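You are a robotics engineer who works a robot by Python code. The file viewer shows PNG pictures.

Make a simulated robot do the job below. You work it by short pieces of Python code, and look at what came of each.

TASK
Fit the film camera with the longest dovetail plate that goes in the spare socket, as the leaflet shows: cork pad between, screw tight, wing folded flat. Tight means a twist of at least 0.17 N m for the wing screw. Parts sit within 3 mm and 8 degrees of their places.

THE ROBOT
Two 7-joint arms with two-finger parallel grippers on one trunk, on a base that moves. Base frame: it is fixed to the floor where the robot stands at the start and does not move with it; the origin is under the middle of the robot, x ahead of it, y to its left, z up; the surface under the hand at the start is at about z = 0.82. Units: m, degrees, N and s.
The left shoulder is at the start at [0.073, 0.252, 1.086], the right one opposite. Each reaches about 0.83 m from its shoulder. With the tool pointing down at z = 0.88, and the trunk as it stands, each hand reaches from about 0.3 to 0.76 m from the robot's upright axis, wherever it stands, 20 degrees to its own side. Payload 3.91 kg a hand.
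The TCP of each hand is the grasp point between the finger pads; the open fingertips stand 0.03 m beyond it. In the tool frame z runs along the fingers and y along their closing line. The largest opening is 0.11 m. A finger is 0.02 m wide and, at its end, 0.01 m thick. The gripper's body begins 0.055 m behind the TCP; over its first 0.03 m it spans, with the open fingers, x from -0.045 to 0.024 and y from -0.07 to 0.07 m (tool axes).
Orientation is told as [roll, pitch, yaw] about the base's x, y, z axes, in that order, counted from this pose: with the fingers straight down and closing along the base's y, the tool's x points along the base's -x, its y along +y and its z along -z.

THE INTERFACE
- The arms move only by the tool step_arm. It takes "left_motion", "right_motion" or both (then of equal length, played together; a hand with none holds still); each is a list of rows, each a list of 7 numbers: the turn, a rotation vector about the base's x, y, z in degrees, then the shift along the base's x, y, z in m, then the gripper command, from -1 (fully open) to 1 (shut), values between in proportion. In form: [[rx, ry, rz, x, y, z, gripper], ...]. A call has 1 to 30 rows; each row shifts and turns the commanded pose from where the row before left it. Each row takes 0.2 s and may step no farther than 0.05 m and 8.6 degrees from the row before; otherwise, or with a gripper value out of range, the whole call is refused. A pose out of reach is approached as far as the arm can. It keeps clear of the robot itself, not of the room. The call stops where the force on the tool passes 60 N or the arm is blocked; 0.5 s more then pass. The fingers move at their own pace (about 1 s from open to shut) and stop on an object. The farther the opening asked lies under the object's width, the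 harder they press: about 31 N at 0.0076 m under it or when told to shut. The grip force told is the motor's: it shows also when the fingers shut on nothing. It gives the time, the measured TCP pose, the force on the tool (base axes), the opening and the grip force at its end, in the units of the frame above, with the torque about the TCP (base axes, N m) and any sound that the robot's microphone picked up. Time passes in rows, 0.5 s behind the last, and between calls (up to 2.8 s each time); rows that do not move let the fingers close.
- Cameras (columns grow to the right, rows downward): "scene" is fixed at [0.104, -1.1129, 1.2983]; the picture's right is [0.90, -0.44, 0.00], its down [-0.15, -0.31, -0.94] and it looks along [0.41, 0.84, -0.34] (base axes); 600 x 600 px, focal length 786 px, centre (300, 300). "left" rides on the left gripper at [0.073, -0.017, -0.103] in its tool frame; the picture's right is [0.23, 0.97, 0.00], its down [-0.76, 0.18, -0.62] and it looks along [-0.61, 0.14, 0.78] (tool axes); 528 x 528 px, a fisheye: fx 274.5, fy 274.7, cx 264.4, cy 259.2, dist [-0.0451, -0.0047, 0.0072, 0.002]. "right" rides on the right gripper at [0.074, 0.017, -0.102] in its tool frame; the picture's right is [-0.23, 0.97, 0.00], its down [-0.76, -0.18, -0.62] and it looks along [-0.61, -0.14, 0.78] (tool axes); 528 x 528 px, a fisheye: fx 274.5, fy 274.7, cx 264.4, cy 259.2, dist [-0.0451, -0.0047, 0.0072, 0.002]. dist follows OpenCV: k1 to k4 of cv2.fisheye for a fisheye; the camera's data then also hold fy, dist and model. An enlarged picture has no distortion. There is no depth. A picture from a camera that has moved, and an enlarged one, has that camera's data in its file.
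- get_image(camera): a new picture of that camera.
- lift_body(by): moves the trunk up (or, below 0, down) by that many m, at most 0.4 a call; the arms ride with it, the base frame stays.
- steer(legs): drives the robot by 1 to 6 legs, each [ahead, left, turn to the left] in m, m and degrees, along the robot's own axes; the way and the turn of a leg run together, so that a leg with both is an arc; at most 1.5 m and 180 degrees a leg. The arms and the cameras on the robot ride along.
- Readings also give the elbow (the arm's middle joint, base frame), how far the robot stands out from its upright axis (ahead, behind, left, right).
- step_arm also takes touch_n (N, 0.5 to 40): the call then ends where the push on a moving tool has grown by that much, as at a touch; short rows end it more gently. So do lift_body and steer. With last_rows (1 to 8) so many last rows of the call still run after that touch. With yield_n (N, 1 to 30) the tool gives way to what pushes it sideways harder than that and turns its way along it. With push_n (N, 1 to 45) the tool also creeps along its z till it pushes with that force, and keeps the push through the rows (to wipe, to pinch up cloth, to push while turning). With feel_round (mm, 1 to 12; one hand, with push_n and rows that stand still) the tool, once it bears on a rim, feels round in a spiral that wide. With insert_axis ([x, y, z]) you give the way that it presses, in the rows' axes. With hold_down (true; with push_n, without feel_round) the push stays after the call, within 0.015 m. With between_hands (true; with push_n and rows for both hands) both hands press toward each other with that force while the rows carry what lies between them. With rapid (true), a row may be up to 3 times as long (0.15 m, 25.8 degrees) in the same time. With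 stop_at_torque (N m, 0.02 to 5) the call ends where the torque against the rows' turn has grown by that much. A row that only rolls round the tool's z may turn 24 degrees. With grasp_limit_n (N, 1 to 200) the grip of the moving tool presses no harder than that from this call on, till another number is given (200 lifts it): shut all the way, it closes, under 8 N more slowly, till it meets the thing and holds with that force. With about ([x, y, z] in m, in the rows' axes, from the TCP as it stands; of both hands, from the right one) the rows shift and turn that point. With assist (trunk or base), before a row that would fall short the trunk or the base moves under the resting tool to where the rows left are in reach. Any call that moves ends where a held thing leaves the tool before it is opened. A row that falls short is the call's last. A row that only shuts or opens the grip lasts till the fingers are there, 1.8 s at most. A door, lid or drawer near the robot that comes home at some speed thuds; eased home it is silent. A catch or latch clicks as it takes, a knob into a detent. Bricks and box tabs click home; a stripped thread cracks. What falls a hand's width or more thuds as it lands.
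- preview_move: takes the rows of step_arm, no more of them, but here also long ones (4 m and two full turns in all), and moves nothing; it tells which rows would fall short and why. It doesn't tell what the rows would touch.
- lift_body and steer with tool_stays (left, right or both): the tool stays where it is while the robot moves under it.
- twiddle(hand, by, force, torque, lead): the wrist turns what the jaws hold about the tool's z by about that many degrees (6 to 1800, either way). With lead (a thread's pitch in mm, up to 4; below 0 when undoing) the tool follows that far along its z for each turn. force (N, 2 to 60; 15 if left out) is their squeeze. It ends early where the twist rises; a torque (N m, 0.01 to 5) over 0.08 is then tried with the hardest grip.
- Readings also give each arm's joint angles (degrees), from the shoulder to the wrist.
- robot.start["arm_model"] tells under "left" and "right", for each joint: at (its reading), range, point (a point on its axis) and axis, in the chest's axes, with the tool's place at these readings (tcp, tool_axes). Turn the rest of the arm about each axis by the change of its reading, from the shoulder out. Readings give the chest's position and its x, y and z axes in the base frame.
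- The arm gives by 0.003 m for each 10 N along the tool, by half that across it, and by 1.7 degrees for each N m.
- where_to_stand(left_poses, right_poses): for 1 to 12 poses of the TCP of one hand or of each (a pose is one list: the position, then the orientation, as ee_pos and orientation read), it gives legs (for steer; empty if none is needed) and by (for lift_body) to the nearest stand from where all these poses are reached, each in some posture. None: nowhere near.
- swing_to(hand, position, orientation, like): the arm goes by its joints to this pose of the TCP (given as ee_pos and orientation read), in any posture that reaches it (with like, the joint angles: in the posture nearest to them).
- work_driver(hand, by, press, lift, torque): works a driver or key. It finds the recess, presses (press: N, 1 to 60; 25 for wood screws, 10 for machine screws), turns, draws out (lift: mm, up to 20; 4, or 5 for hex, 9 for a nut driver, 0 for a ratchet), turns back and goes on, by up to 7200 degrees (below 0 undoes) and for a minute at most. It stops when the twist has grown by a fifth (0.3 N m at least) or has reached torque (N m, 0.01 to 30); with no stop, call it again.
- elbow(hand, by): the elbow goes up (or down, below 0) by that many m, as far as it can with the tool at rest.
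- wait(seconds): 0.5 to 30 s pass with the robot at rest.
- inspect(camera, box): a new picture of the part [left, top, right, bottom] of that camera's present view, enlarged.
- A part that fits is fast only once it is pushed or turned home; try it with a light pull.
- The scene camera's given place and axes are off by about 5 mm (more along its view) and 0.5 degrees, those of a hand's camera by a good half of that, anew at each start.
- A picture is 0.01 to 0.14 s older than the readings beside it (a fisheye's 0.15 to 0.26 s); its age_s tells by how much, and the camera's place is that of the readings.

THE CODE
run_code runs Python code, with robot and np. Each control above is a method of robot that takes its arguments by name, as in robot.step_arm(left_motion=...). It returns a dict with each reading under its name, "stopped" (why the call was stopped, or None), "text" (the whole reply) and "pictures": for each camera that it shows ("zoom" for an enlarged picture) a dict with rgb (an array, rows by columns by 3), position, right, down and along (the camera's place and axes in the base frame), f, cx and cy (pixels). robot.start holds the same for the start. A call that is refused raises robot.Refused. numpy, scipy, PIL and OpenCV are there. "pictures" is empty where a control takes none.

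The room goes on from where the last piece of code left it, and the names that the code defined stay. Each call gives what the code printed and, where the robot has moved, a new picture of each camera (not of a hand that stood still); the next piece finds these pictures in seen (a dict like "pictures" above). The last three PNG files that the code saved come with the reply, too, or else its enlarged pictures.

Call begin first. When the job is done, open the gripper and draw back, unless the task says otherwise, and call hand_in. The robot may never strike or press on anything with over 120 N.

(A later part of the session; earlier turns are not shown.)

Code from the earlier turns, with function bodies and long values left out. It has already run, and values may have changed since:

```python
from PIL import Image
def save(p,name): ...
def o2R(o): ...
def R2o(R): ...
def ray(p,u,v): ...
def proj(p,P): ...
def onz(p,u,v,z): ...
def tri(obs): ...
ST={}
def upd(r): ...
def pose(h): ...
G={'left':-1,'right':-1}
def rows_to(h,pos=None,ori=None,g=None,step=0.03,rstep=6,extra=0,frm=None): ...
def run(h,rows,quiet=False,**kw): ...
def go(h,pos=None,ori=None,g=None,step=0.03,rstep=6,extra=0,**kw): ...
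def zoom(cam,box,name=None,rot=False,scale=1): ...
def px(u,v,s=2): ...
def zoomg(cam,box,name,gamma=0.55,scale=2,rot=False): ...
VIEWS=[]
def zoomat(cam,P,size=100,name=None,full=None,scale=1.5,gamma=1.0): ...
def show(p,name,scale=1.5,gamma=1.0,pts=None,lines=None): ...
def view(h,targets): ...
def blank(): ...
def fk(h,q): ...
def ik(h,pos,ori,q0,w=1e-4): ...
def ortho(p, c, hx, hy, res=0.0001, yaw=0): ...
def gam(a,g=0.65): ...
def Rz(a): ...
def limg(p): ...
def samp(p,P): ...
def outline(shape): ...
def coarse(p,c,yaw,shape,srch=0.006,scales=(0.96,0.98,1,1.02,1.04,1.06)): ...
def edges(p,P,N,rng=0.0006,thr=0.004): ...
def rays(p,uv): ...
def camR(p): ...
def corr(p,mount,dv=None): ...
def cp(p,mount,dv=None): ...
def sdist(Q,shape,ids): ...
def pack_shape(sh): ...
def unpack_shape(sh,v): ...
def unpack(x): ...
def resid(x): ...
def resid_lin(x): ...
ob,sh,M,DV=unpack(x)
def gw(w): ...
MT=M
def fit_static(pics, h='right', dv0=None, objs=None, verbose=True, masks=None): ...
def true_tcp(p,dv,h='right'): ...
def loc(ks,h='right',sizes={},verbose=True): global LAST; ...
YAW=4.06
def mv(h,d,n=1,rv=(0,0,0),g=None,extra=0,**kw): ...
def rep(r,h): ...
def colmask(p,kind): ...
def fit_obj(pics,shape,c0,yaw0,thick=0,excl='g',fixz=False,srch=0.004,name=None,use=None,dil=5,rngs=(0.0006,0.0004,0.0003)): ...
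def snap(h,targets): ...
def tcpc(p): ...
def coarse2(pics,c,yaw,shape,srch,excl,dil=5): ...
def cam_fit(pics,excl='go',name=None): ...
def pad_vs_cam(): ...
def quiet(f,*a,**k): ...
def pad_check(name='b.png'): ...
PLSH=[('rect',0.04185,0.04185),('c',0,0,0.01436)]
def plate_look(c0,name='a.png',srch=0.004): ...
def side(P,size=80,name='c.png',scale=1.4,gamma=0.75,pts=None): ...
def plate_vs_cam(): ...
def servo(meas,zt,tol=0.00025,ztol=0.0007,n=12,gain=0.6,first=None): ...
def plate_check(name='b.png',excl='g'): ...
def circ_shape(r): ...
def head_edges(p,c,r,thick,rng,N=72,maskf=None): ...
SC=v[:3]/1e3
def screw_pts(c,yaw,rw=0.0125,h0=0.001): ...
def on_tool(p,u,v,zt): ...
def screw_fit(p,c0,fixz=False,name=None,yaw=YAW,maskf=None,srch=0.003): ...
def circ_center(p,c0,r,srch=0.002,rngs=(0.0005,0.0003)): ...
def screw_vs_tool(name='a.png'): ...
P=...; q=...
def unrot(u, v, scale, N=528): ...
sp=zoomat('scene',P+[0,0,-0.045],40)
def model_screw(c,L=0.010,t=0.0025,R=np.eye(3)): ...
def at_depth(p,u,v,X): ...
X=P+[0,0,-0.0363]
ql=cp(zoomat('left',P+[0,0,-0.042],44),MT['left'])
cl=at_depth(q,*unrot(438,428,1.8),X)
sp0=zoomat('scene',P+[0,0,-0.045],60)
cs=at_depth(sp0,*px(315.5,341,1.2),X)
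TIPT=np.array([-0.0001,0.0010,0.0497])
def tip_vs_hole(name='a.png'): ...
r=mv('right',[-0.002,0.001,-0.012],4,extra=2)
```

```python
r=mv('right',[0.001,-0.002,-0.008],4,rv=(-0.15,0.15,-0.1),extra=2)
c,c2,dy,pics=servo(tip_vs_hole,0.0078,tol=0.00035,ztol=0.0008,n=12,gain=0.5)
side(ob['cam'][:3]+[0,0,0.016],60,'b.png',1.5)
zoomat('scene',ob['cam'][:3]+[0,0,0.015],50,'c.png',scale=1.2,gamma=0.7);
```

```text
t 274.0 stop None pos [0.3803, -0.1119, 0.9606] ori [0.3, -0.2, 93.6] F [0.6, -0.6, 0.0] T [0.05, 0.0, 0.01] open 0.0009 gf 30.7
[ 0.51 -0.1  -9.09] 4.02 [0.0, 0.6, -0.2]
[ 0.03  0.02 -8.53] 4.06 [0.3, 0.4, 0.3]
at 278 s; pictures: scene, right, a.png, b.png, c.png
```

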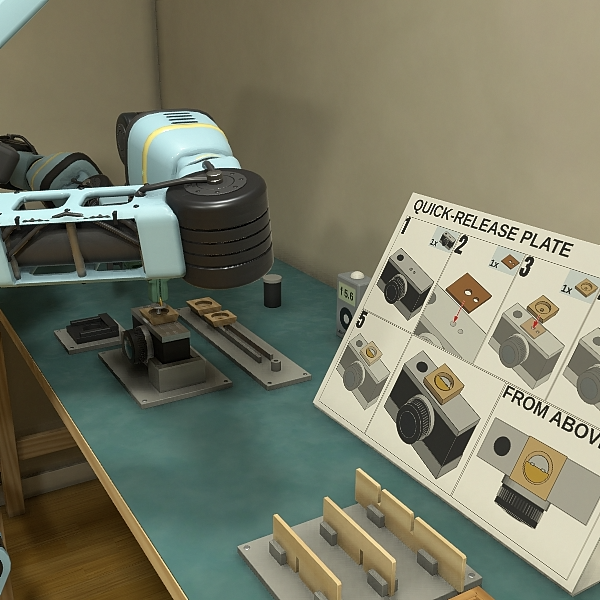

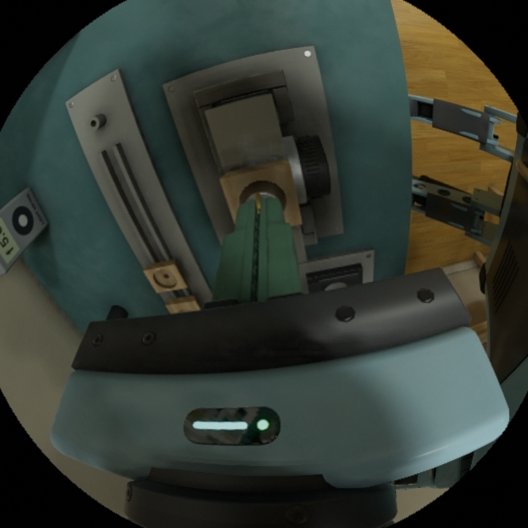

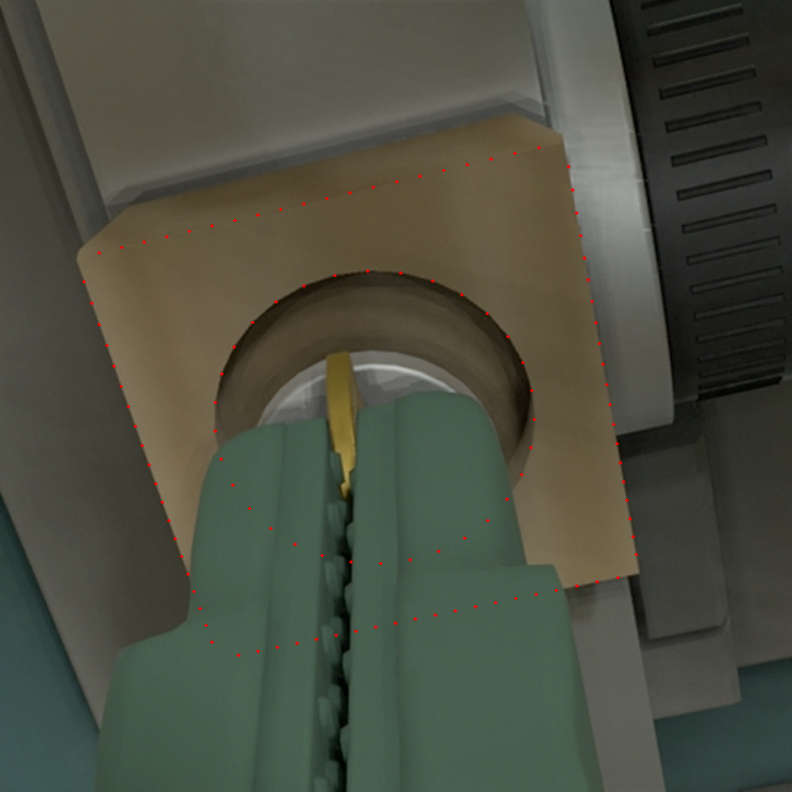

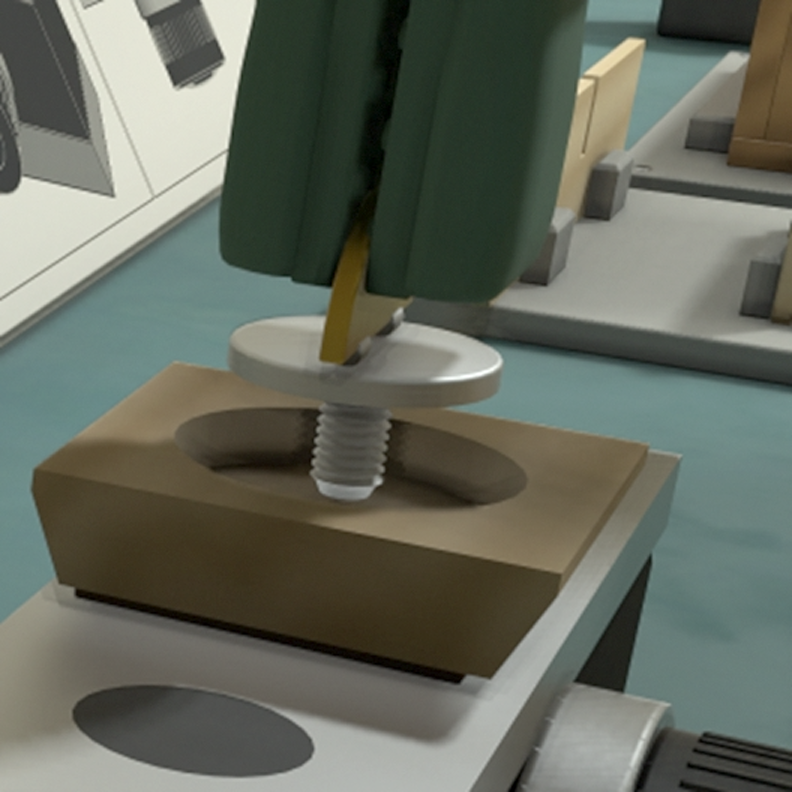

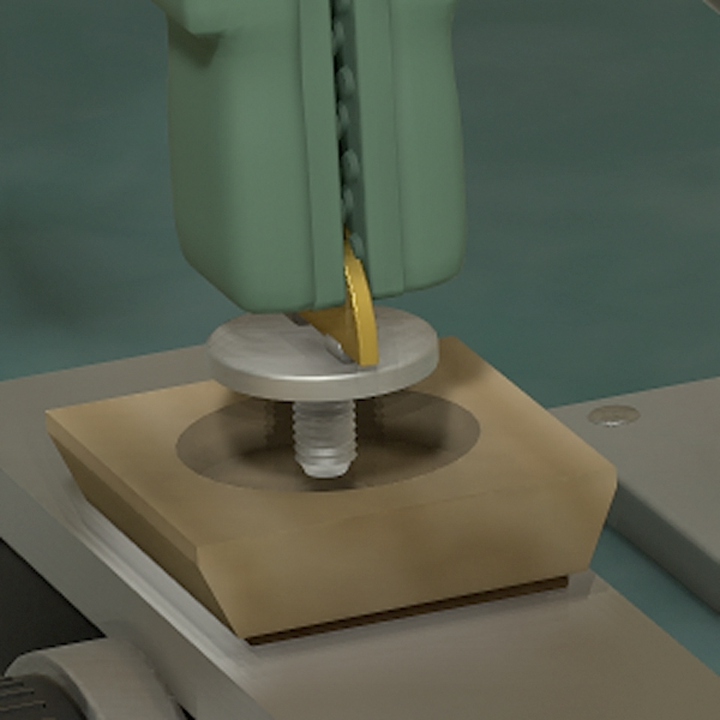

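```python
r=mv('right',[0.0001,-0.0003,-0.005],10,extra=3,touch_n=3)
c,c2,dy,pics=tip_vs_hole()
if not r['stopped']:
    d=c-c2
    r=mv('right',[d[0]*0.5,d[1]*0.5,-0.006],16,touch_n=3)
    r=upd(robot.wait(seconds=1)); rep(r,'right')
    c,c2,dy,pics=tip_vs_hole()
side(ob['cam'][:3]+[0,0,0.014],60,'b.png',1.5)
zoomat('scene',ob['cam'][:3]+[0,0,0.015],50,'c.png',scale=1.2,gamma=0.7);
```

```text
t 280.5 stop None pos [0.3815, -0.1111, 0.9542] ori [0.3, -0.2, 93.6] F [0.6, 0.1, 0.7] T [-0.01, -0.02, 0.03] open 0.0009 gf 30.8
  fit [0.38013, -0.11115, 0.9117] 4.11 n 70 inl 66 med 0.024
hole-tip [ 0.01  0.01 -3.78] plate yaw 4.11 [ 0.37 -0.08 93.67]
t 283.8 stop stopped in row 11 (right hand): the force on the tool changed by as much as was asked; the commanded pose now lies on the row's line, as far along as the tool got pos [0.3809, -0.1122, 0.949] ori [0.2, -0.1, 93.6] F [-0.5, -1.0, -1.0] T [-0.03, -0.04, 0.01] open 0.001 gf 31.3
   >> stopped in row 11 (right hand): the force on the tool changed by as much as was asked; the commanded pose now lies on the row's line, as far along as the tool got
t 284.8 stop None pos [0.381, -0.1122, 0.949] ori [0.2, -0.1, 93.6] F [-1.0, -1.9, -1.8] T [-0.05, -0.06, 0.0] open 0.001 gf 31.4
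  fit [0.38106, -0.11099, 0.91225] 4.07 n 68 inl 64 med 0.025
hole-tip [0.24 0.42 0.75] plate yaw 4.07 [ 0.16 -0.05 93.64]
at 285 s; pictures: scene, right, a.png, b.png, c.png
```

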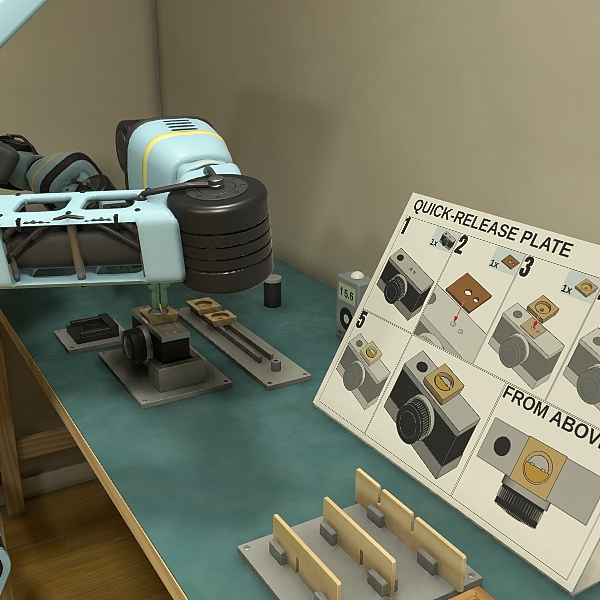

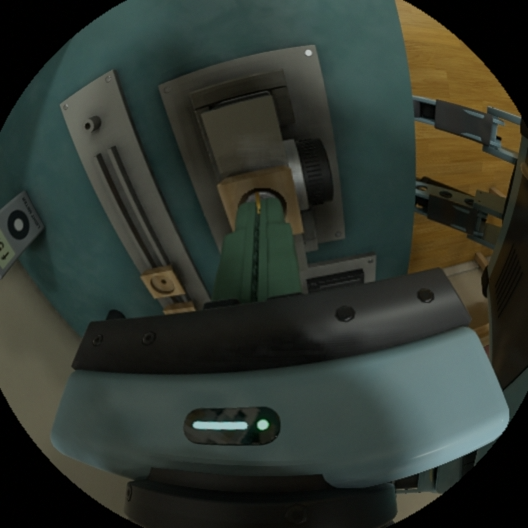

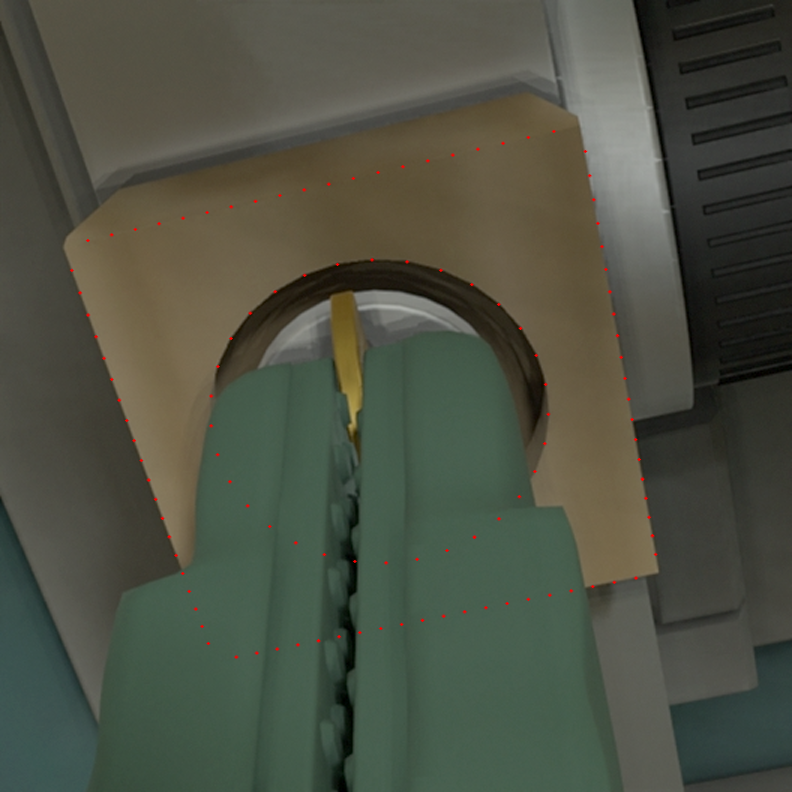

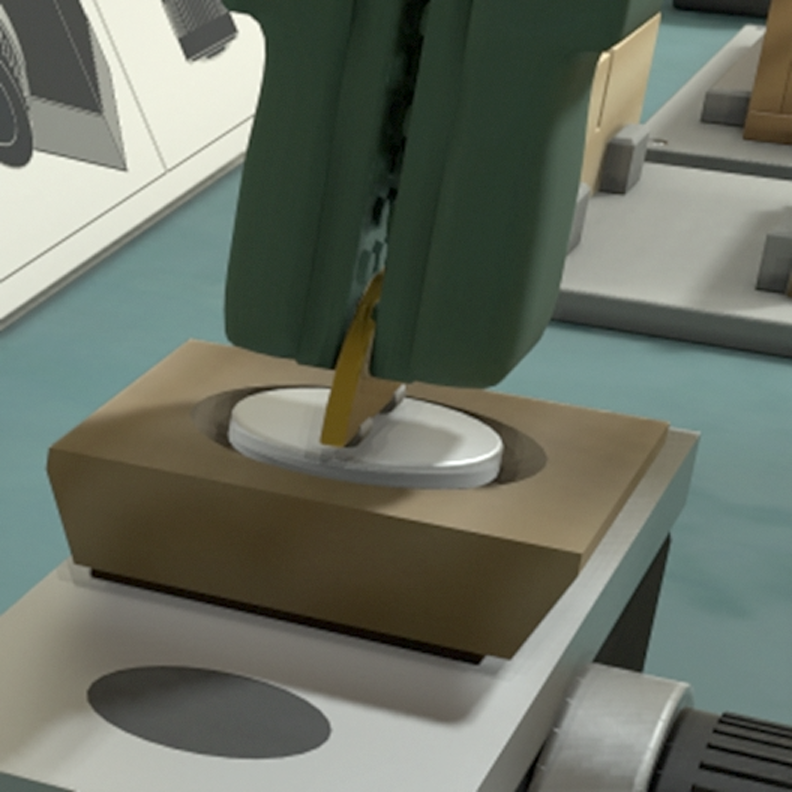

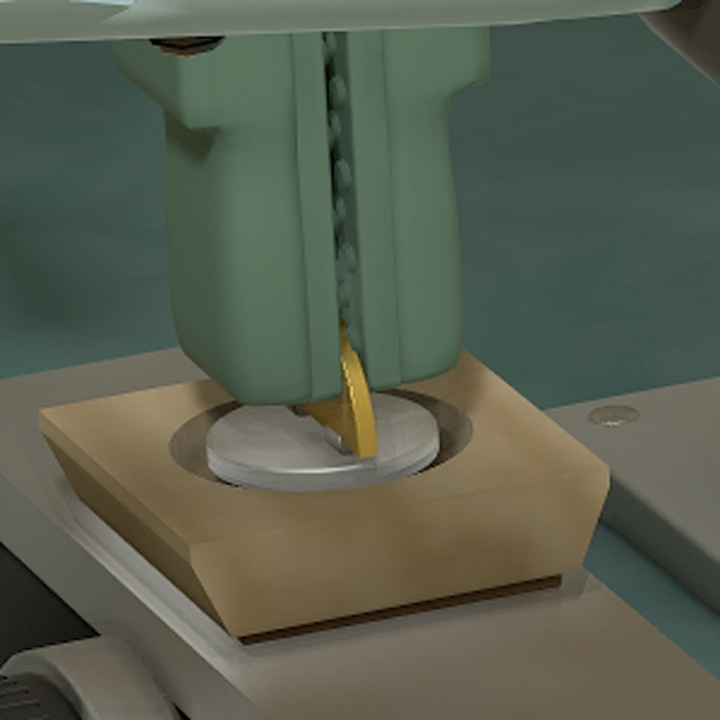

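```python
r=mv('right',[0,0,-0.001],2,extra=4)
PITCH=0.00127
def turn(deg,per=10,tq=0.09,extra=0,lead=True):
    n=int(np.ceil(abs(deg)/per)); P,R=pose('right')
    rows=[[0,0,-deg/n,0,0,-PITCH*deg/360/n*lead,G['right']] for _ in range(n)]+[[0]*6+[G['right']]]*extra
    kw={'stop_at_torque':tq} if tq else {}
    return run('right',rows,**kw)
for i in range(3):
    r=turn(60,per=7.5,extra=3)
    if r['stopped']: break
print(r['right_joint angles'])
side(ob['cam'][:3]+[0,0,0.014],60,'b.png',1.5)
zoomat('scene',ob['cam'][:3]+[0,0,0.015],50,'c.png',scale=1.2,gamma=0.7);
```

```text
t 286.6 stop None pos [0.381, -0.1122, 0.9489] ori [0.2, -0.1, 93.6] F [-0.9, -0.2, 3.1] T [-0.02, -0.09, -0.03] open 0.001 gf 30.8
t 288.9 stop None pos [0.3819, -0.1126, 0.9499] ori [0.3, 0.0, 33.6] F [-1.7, -0.9, 2.9] T [-0.11, 0.1, 0.01] open 0.001 gf 30.9
t 291.2 stop None pos [0.3818, -0.113, 0.9496] ori [0.2, -0.1, -26.3] F [-1.3, 2.0, 3.2] T [-0.07, -0.02, 0.05] open 0.001 gf 30.8
t 293.7 stop None pos [0.3801, -0.1118, 0.9486] ori [0.3, 0.2, -86.4] F [0.9, 1.1, 0.3] T [0.05, -0.06, 0.0] open 0.0009 gf 31.3
[155.7, 30.3, -116.7, 126.8, 110.7, -67.2, 171.7]
at 294 s; pictures: scene, right, b.png, c.png
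```

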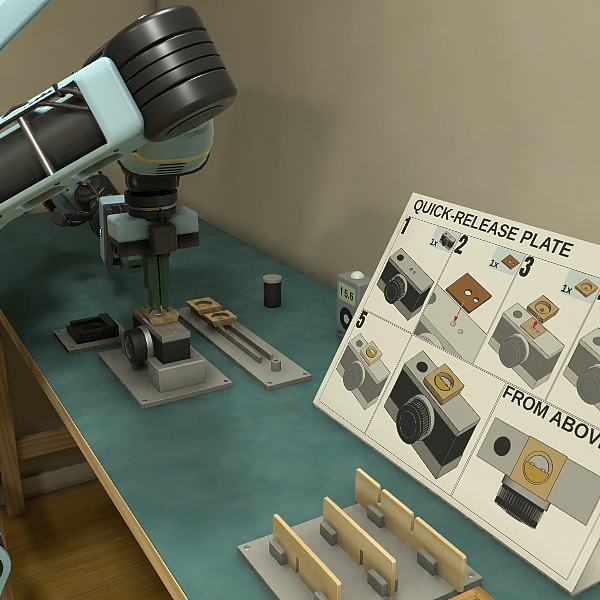

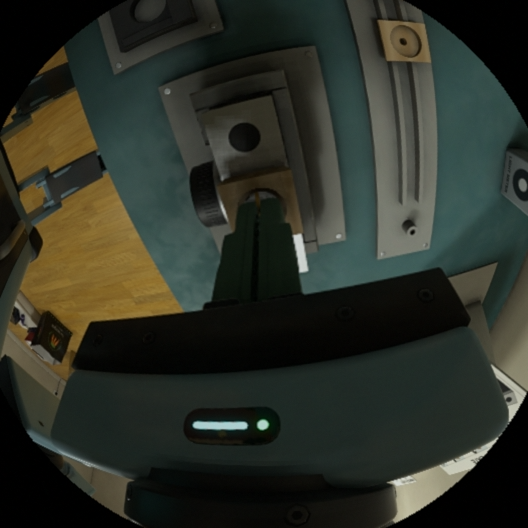

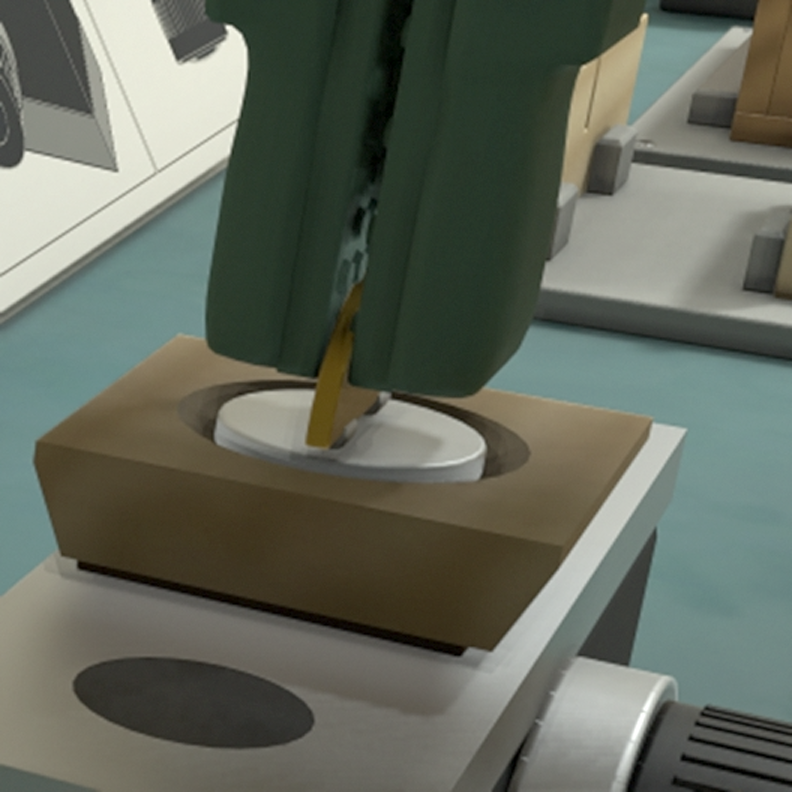

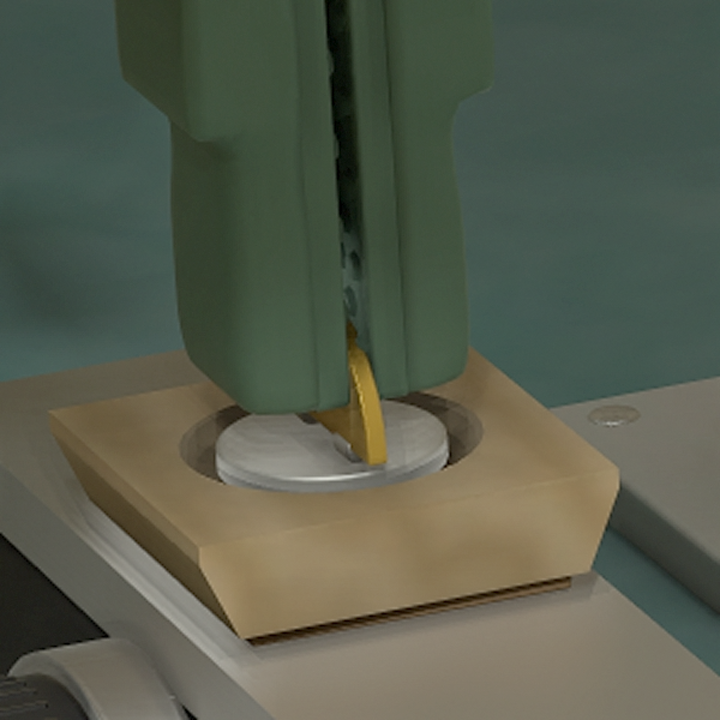

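```python
r=run('right',[[0]*6+[gw(0.033)]]*5)
r=mv('right',[0,0,0.0005],10,rv=(0,0,180),extra=2); print(r['right_joint angles'],r['right_elbow'])
def axis_vs_plate(name='a.png'):
    upd(robot.wait(seconds=0.5)); cc=ob['cam'][:3]
    pics=snap('right',[(cc+[0,0,0.0117],120)])
    P,R=tcpc(pics[0])
    c2=coarse2(pics[:1],cc+[0,0,0.0117],YAW,PLSH,0.004,'g')
    c2,y2=fit_obj(pics[:1],PLSH,c2,YAW,dil=3,srch=0,excl='g')
    tip=P+R@np.array([-0.00035,0.0007,0.0305])
    show(pics[0],name,1.5,0.7,pts=outline(PLSH)[0]@Rz(y2).T+c2)
    print('plate-tips',((c2-tip)*1000).round(2),'plate yaw',round(y2,2),R2o(R).round(2))
    return c2,tip,y2,pics
c,c2,dy,pics=axis_vs_plate()
side(ob['cam'][:3]+[0,0,0.014],60,'b.png',1.5);
```

```text
t 295.3 stop None pos [0.3801, -0.1119, 0.9486] ori [0.3, 0.2, -86.4] F [-0.4, 0.5, 0.8] T [0.04, 0.02, -0.01] open 0.0326 gf 0.0
t 297.8 stop None pos [0.3832, -0.1117, 0.9496] ori [0.5, -0.2, 93.8] F [0.6, 0.2, -1.2] T [0.0, 0.01, -0.01] open 0.0326 gf 0.1
[139.6, 34.6, -99.5, 126.0, 103.9, -82.2, -4.7] [0.351, -0.4191, 1.1724]
  fit [0.38148, -0.1103, 0.91295] 3.74 n 80 inl 73 med 0.042
plate-tips [-0.66 -0.43 -7.09] plate yaw 3.74 [ 0.46  0.01 93.51]
at 298 s; pictures: scene, right, a.png, b.png
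```

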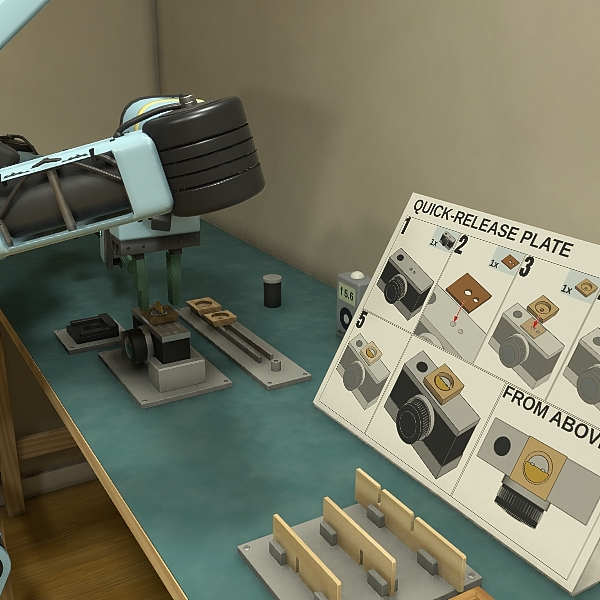

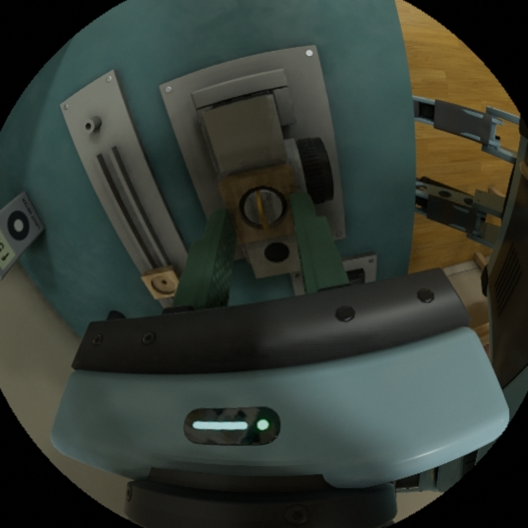

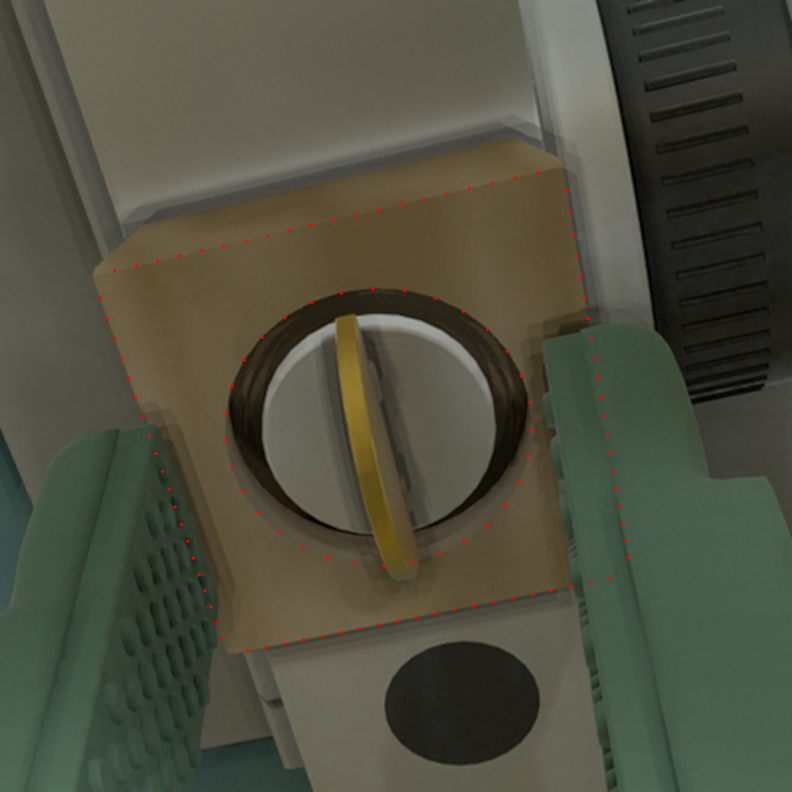

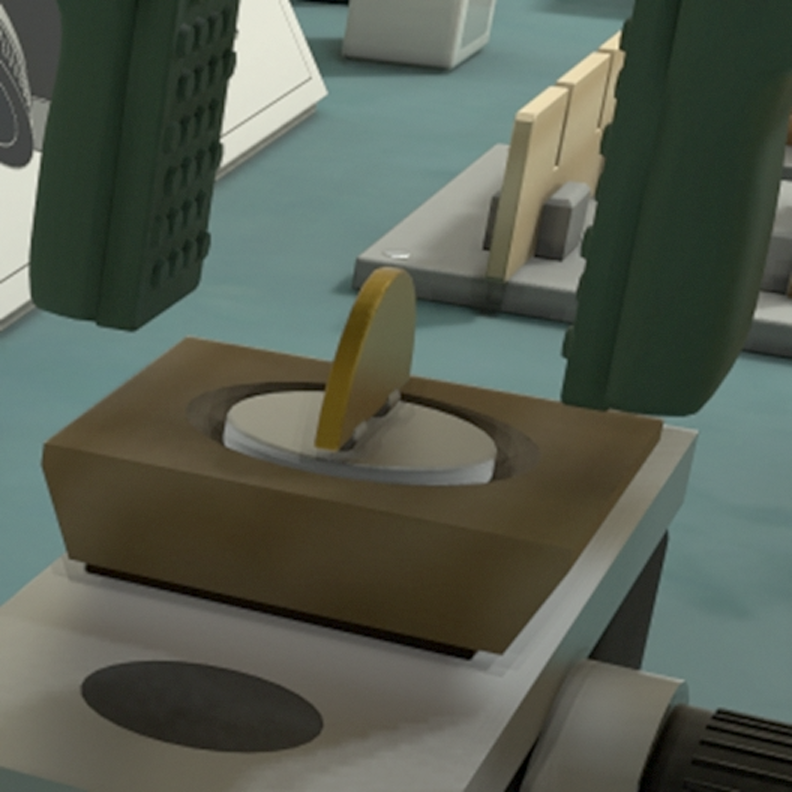

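```python
TOT=180
def center(zt=0.0035,tol=0.0006):
    return servo(axis_vs_plate,zt,tol=tol,ztol=0.0007,n=6,gain=0.55)
def stroke(deg,tq=0.09,per=7.5):
    global TOT
    run('right',[[0]*6+[gw(0.008)]]*4,quiet=True)
    r=run('right',[[0]*6+[1]]*5)
    y0=ST['right_orientation'][2]
    r=turn(deg,per=per,tq=tq,extra=3)
    dy=(y0-ST['right_orientation'][2]+90)%360-90; TOT+=dy; print('turned',round(dy,1),'total',round(TOT,1),ST['right_joint angles'])
    return r
def back(deg=180):
    run('right',[[0]*6+[gw(0.033)]]*5,quiet=True)
    return mv('right',[0,0,0.0005],10,rv=(0,0,deg),extra=2)
r=mv('right',[0,0,0],1,rv=(-0.3,0,0))
c,c2,dy,pics=center(0.004)
r=stroke(135)
if not r['stopped']:
    back(); c,c2,dy,pics=center(0.0038); print((c-c2)*1000,dy)
side(ob['cam'][:3]+[0,0,0.014],60,'b.png',1.5);
```

```text
t 298.6 stop None pos [0.3833, -0.1118, 0.9496] ori [0.5, 0.0, 93.6] F [-1.1, 1.6, 0.0] T [0.0, 0.0, -0.03] open 0.0326 gf 0.1
[ 0.58 -0.46 -4.49] 3.79 [-0.5, 1.0, 0.0]
[-0.34 -0.02 -4.4 ] 3.74 [-0.3, -0.1, -0.9]
t 305.7 stop None pos [0.3808, -0.1125, 0.9462] ori [0.5, 0.0, 93.6] F [0.5, -0.2, -0.1] T [0.02, -0.02, 0.0] open 0.0008 gf 30.4
t 310.0 stop None pos [0.3811, -0.1111, 0.9465] ori [0.2, 0.5, -41.3] F [-2.4, 0.6, 0.5] T [0.02, 0.1, 0.01] open 0.0009 gf 31.3
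turned 134.9 total 314.9 [150.0, 32.4, -111.5, 126.5, 107.8, -71.7, 127.9]
t 314.1 stop None pos [0.3826, -0.1118, 0.9498] ori [0.4, 0.2, 138.7] F [-0.2, 0.4, -0.2] T [0.02, 0.0, 0.0] open 0.0328 gf 0.0
[-0.22  1.01 -3.58] 4.41 [-0.3, 0.1, -0.2]
[ 0.29  0.25 -3.94] 4.31 [0.2, 1.0, -0.2]
[ 0.2948  0.2492 -3.9352] 4.310266966953262
at 318 s; pictures: scene, right, a.png, b.png
```

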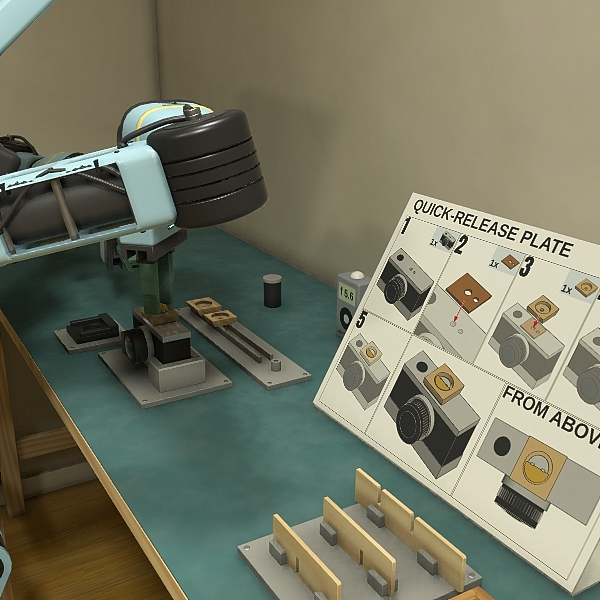

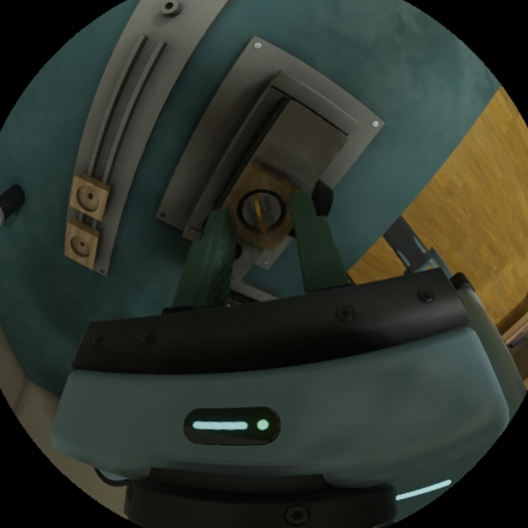

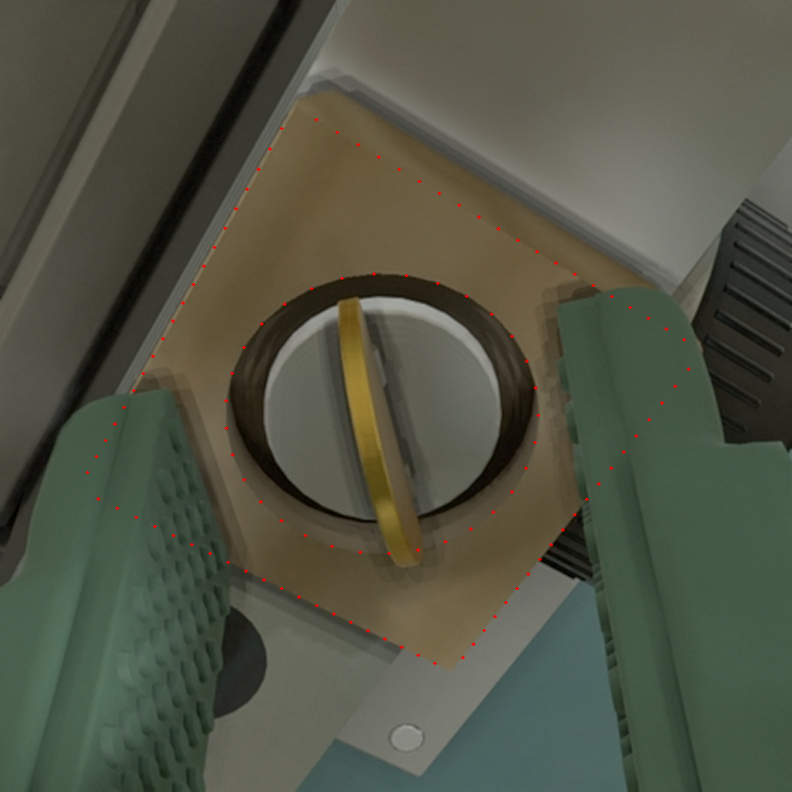

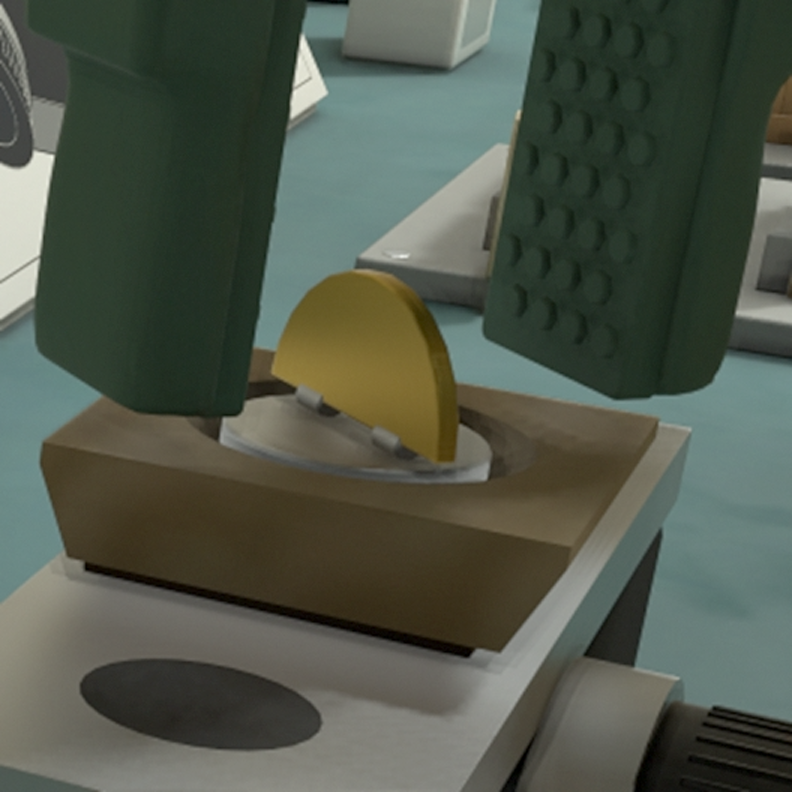

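```python
for i in range(3):
    r=stroke(180)
    if r['stopped']: break
    back(); c,c2,dy,pics=center(0.0035); print((c-c2)*1000,dy)
# recess depth from the earlier multi-view pictures
for vi in (0,9,8,11):
    V=VIEWS[vi]; q=cp(V['z']['p1'],MT[V['hand']],DV[vi])
    a=np.linspace(0,2*np.pi,40,endpoint=False); n=np.c_[np.cos(a),np.sin(a),0*a]; best=[]
    for dep in np.arange(0.003,0.009,0.0002):
        for rr in (0.0033,0.0035,0.0037):
            Pw=ob['p1'][:3]-[0,0,dep]+rr*n; g=np.linalg.norm(samp(q,Pw+n*1.5e-4)[0]-samp(q,Pw-n*1.5e-4)[0],axis=-1); best.append(((g/(g+0.03)).sum(),dep,rr))
    print(vi,max(best))
side(ob['cam'][:3]+[0,0,0.014],60,'b.png',1.5);
```

```text
t 321.0 stop None pos [0.3813, -0.1119, 0.9462] ori [0.4, 0.2, 138.6] F [0.3, 0.2, 0.2] T [0.03, 0.0, -0.03] open 0.0007 gf 31.6
t 327.0 stop None pos [0.3809, -0.1123, 0.9461] ori [0.5, 0.4, -41.0] F [-0.3, 1.2, -1.8] T [0.03, -0.03, 0.0] open 0.0007 gf 31.1
turned 179.6 total 494.5 [152.6, 31.9, -112.7, 126.8, 109.3, -70.5, 127.4]
t 331.7 stop None pos [0.3821, -0.1113, 0.9467] ori [0.2, 0.0, 138.8] F [-0.5, 0.5, 0.8] T [-0.01, 0.01, -0.01] open 0.0329 gf 0.1
[-0.29  0.45 -3.55] 4.27 [0.8, -0.2, -1.1]
[-0.291   0.4463 -3.5518] 4.267848521701589
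t 337.0 stop None pos [0.3821, -0.1115, 0.9464] ori [0.2, 0.0, 138.6] F [-0.6, 0.2, 0.3] T [0.05, 0.0, 0.03] open 0.0009 gf 31.1
t 342.5 stop None pos [0.3818, -0.1113, 0.9461] ori [0.5, 0.5, -41.6] F [-3.1, 1.6, 0.1] T [0.14, 0.16, -0.01] open 0.0009 gf 31.3
turned 180.2 total 674.7 [152.5, 32.3, -112.0, 126.7, 109.4, -71.1, 127.6]
t 346.7 stop None pos [0.382, -0.1121, 0.9488] ori [0.4, 0.3, 138.7] F [0.8, -0.5, 0.6] T [0.03, -0.02, -0.01] open 0.0326 gf 0.0
[-0.85 -0.92 -5.15] 5.0 [-0.8, -0.7, -0.3]
[ 0.02  0.9  -4.12] 5.13 [0.1, 0.0, -0.9]
[ 0.49 -0.47 -3.06] 5.17 [-0.2, 0.7, 0.5]
[-0.41  0.01 -3.12] 5.11 [0.1, 0.6, 0.3]
[-0.4134  0.0142 -3.1237] 5.11181877018212
t 356.7 stop None pos [0.3808, -0.1127, 0.9453] ori [0.4, 0.3, 138.7] F [0.0, -0.7, -0.8] T [-0.01, -0.01, -0.05] open 0.0007 gf 31.5
t 362.7 stop None pos [0.3806, -0.1123, 0.9448] ori [0.4, 0.4, -41.2] F [-0.6, -0.5, -0.8] T [0.03, 0.04, -0.02] open 0.0007 gf 31.0
turned 179.9 total 854.6 [151.8, 32.5, -111.5, 126.8, 108.9, -71.6, 127.7]
t 367.5 stop None pos [0.3805, -0.1124, 0.9487] ori [0.6, 0.3, 138.8] F [1.2, 0.2, 0.1] T [-0.01, 0.02, 0.04] open 0.0329 gf 0.0
[ 0.43  0.77 -3.6 ] 5.07 [0.3, -0.5, -0.4]
[ 0.03 -0.14 -3.55] 5.14 [0.8, -0.4, -0.3]
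[ 0.0327 -0.1449 -3.5459] 5.141467620221302
0 (np.float32(36.504974), np.float64(0.0052000000000000015), 0.0033)
9 (np.float32(33.615204), np.float64(0.005400000000000001), 0.0035)
8 (np.float32(29.86794), np.float64(0.005600000000000001), 0.0035)
11 (np.float32(28.687801), np.float64(0.005400000000000001), 0.0035)
at 371 s; pictures: scene, a.png, b.png
```

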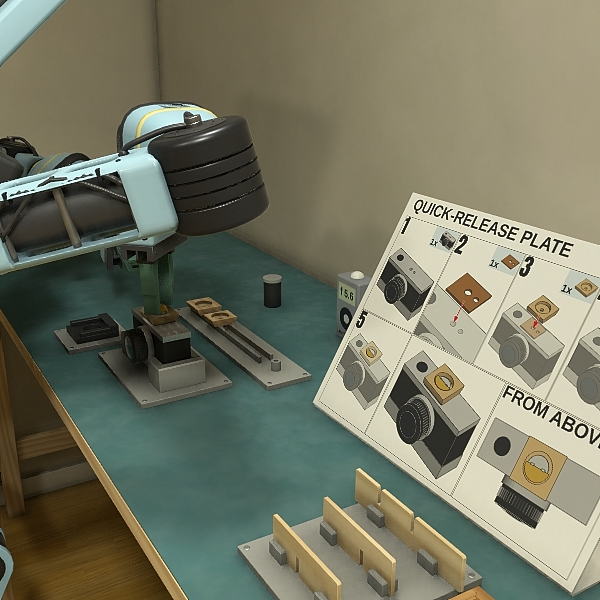

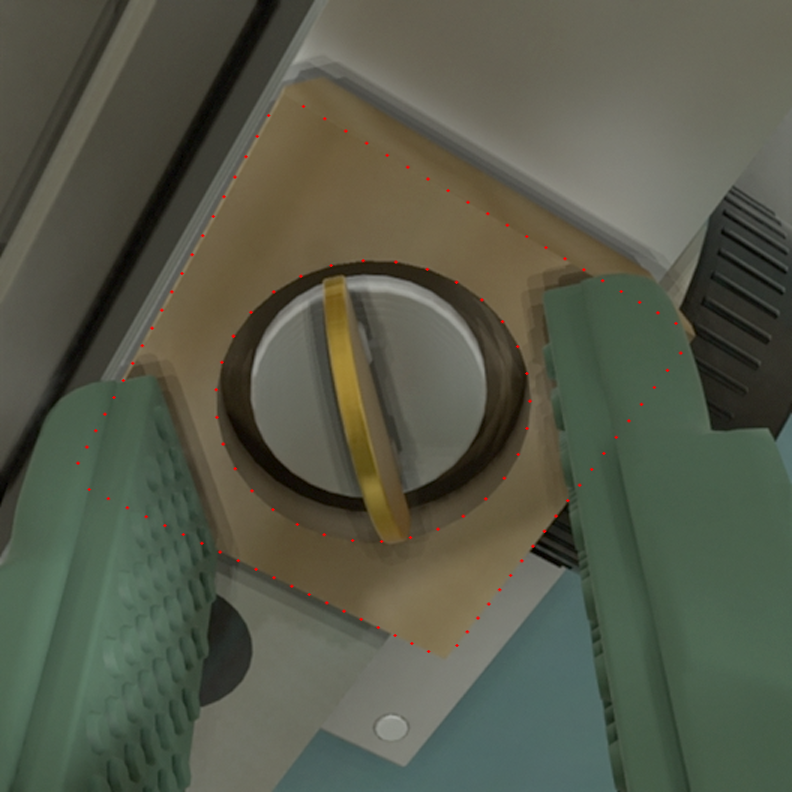

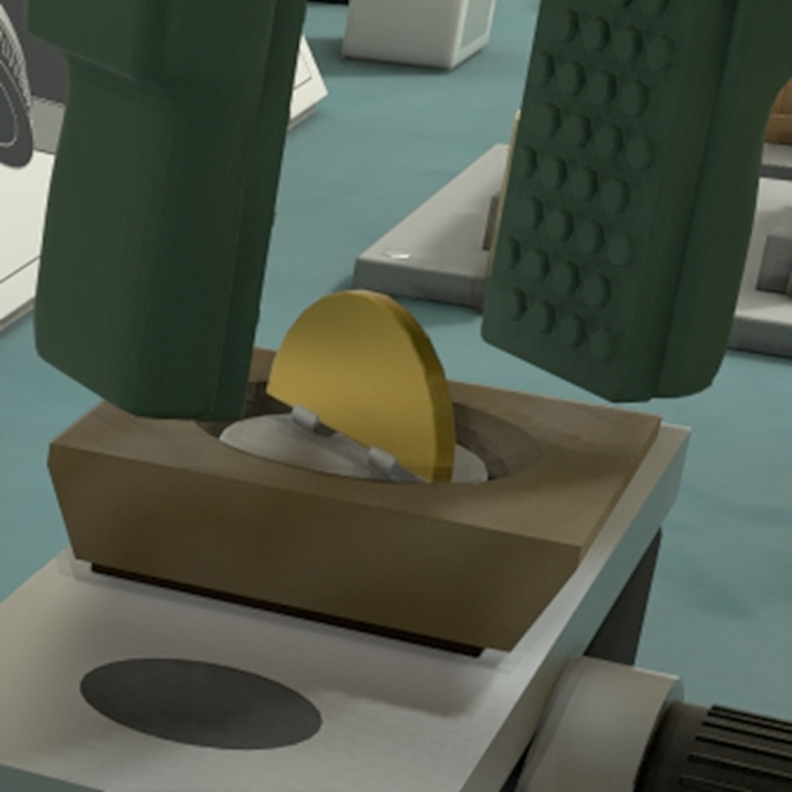

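```python
def stroke2(deg,tq=0.09,per=4,grip=True):
    global TOT
    if grip:
        run('right',[[0]*6+[gw(0.008)]]*4,quiet=True)
        r=run('right',[[0]*6+[1]]*5)
    left=deg
    while left>1:
        y0=ST['right_orientation'][2]; a=min(left,90)
        r=turn(a,per=per,tq=tq,extra=3)
        dy=(y0-ST['right_orientation'][2]+90)%360-90; TOT+=dy; left-=a; print('turned',round(dy,1),'total',round(TOT,1))
        if r['stopped']: break
    return r
r=stroke2(180)
if not r['stopped']:
    back(); c,c2,dy,pics=center(0.003); print((c-c2)*1000,dy)
side(ob['cam'][:3]+[0,0,0.014],60,'b.png',1.5);
```

```text
t 374.4 stop None pos [0.3817, -0.1123, 0.9474] ori [0.5, 0.2, 138.7] F [0.6, -0.4, 0.1] T [-0.03, 0.03, 0.02] open 0.0008 gf 31.0
t 380.2 stop None pos [0.3811, -0.1126, 0.9472] ori [0.7, 0.3, 49.1] F [0.8, 0.0, -1.6] T [0.07, -0.01, -0.01] open 0.0008 gf 31.0
turned 89.6 total 944.2
t 385.5 stop None pos [0.3793, -0.1117, 0.9456] ori [0.4, 0.5, -41.2] F [-0.4, 0.0, 0.0] T [0.03, -0.01, 0.01] open 0.0008 gf 31.0
turned 90.3 total 1034.5
t 390.2 stop None pos [0.382, -0.1124, 0.9477] ori [0.7, 0.1, 139.1] F [0.2, -0.3, 0.7] T [-0.02, 0.03, 0.03] open 0.0326 gf 0.0
[-0.8   0.41 -4.36] 4.63 [0.1, 0.2, -0.2]
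[ 0.05  0.04 -3.32] 4.64 [-0.6, 0.2, -0.4]
[ 0.0462  0.0392 -3.3217] 4.636172865900252
at 394 s; pictures: scene, a.png, b.png
```

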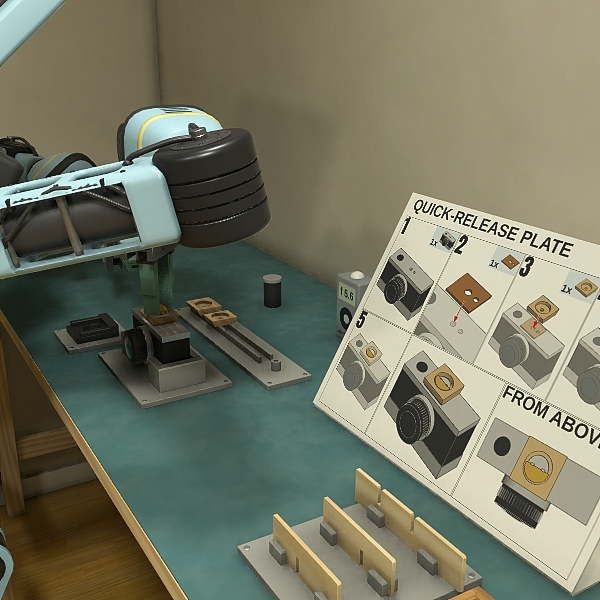

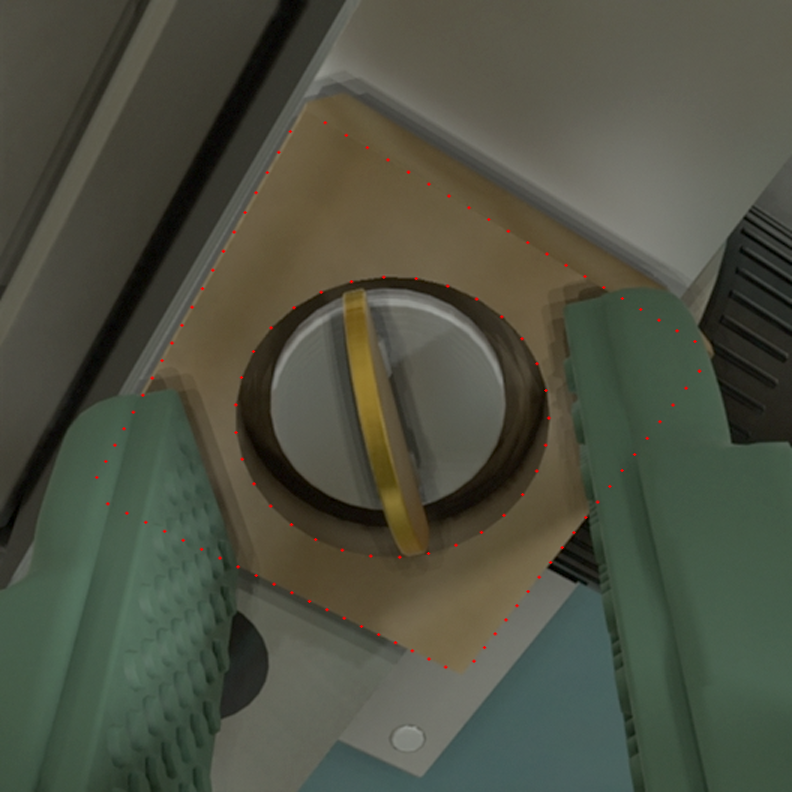

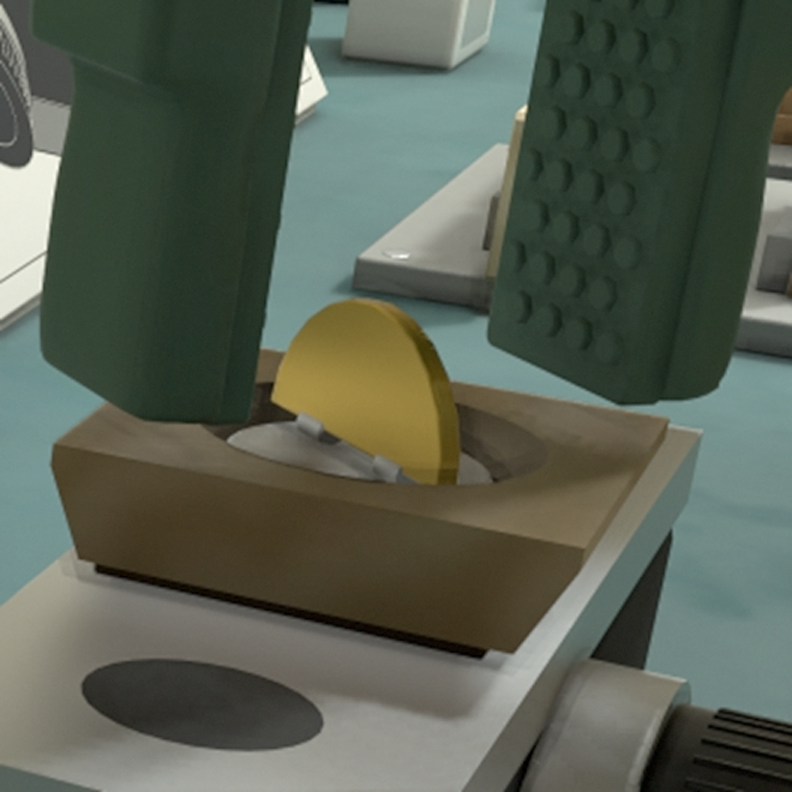

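```python
def torque(n=6):
    T=[];F=[]
    for i in range(n):
        r=upd(robot.wait(seconds=0.5)); T.append(r['right_ft_torque']); F.append(r['right_force'])
    T=np.array(T); print('Tz',T[:,2],'mean',T.mean(0).round(3),'F',np.mean(F,0).round(1),'yaw',r['right_orientation'][2],'open',r['right_opening']); return T[:,2].mean()
T0=torque(8)
r=stroke2(180,per=3)
torque()
side(ob['cam'][:3]+[0,0,0.014],60,'b.png',1.5);
```

```text
Tz [-0.02  0.   -0.01 -0.04 -0.02 -0.01  0.02  0.02] mean [-0.005 -0.002 -0.008] F [ 0.1 -0.1 -0. ] yaw 138.8 open 0.0326
t 401.1 stop None pos [0.3817, -0.1121, 0.9466] ori [0.4, 0.1, 138.7] F [-0.1, 2.1, -0.3] T [0.08, -0.01, -0.01] open 0.0008 gf 31.1
Traceback (most recent call last):
  File "code71", line 8, in <module>
    r=stroke2(180,per=3)
  File "code70", line 10, in stroke2
    r=turn(a,per=per,tq=tq,extra=3)
  File "code66", line 8, in turn
    return run('right',rows,**kw)
  File "code4", line 21, in run
    r=upd(robot.step_arm(**{h+'_motion':rows},**kw)); G[h]=rows[-1][6]
          ~~~~~~~~~~~~~~^^^^^^^^^^^^^^^^^^^^^^^^^^^
Refused: the rows must be a list of 1 to 30 entries
at 401 s; pictures: scene, right
```

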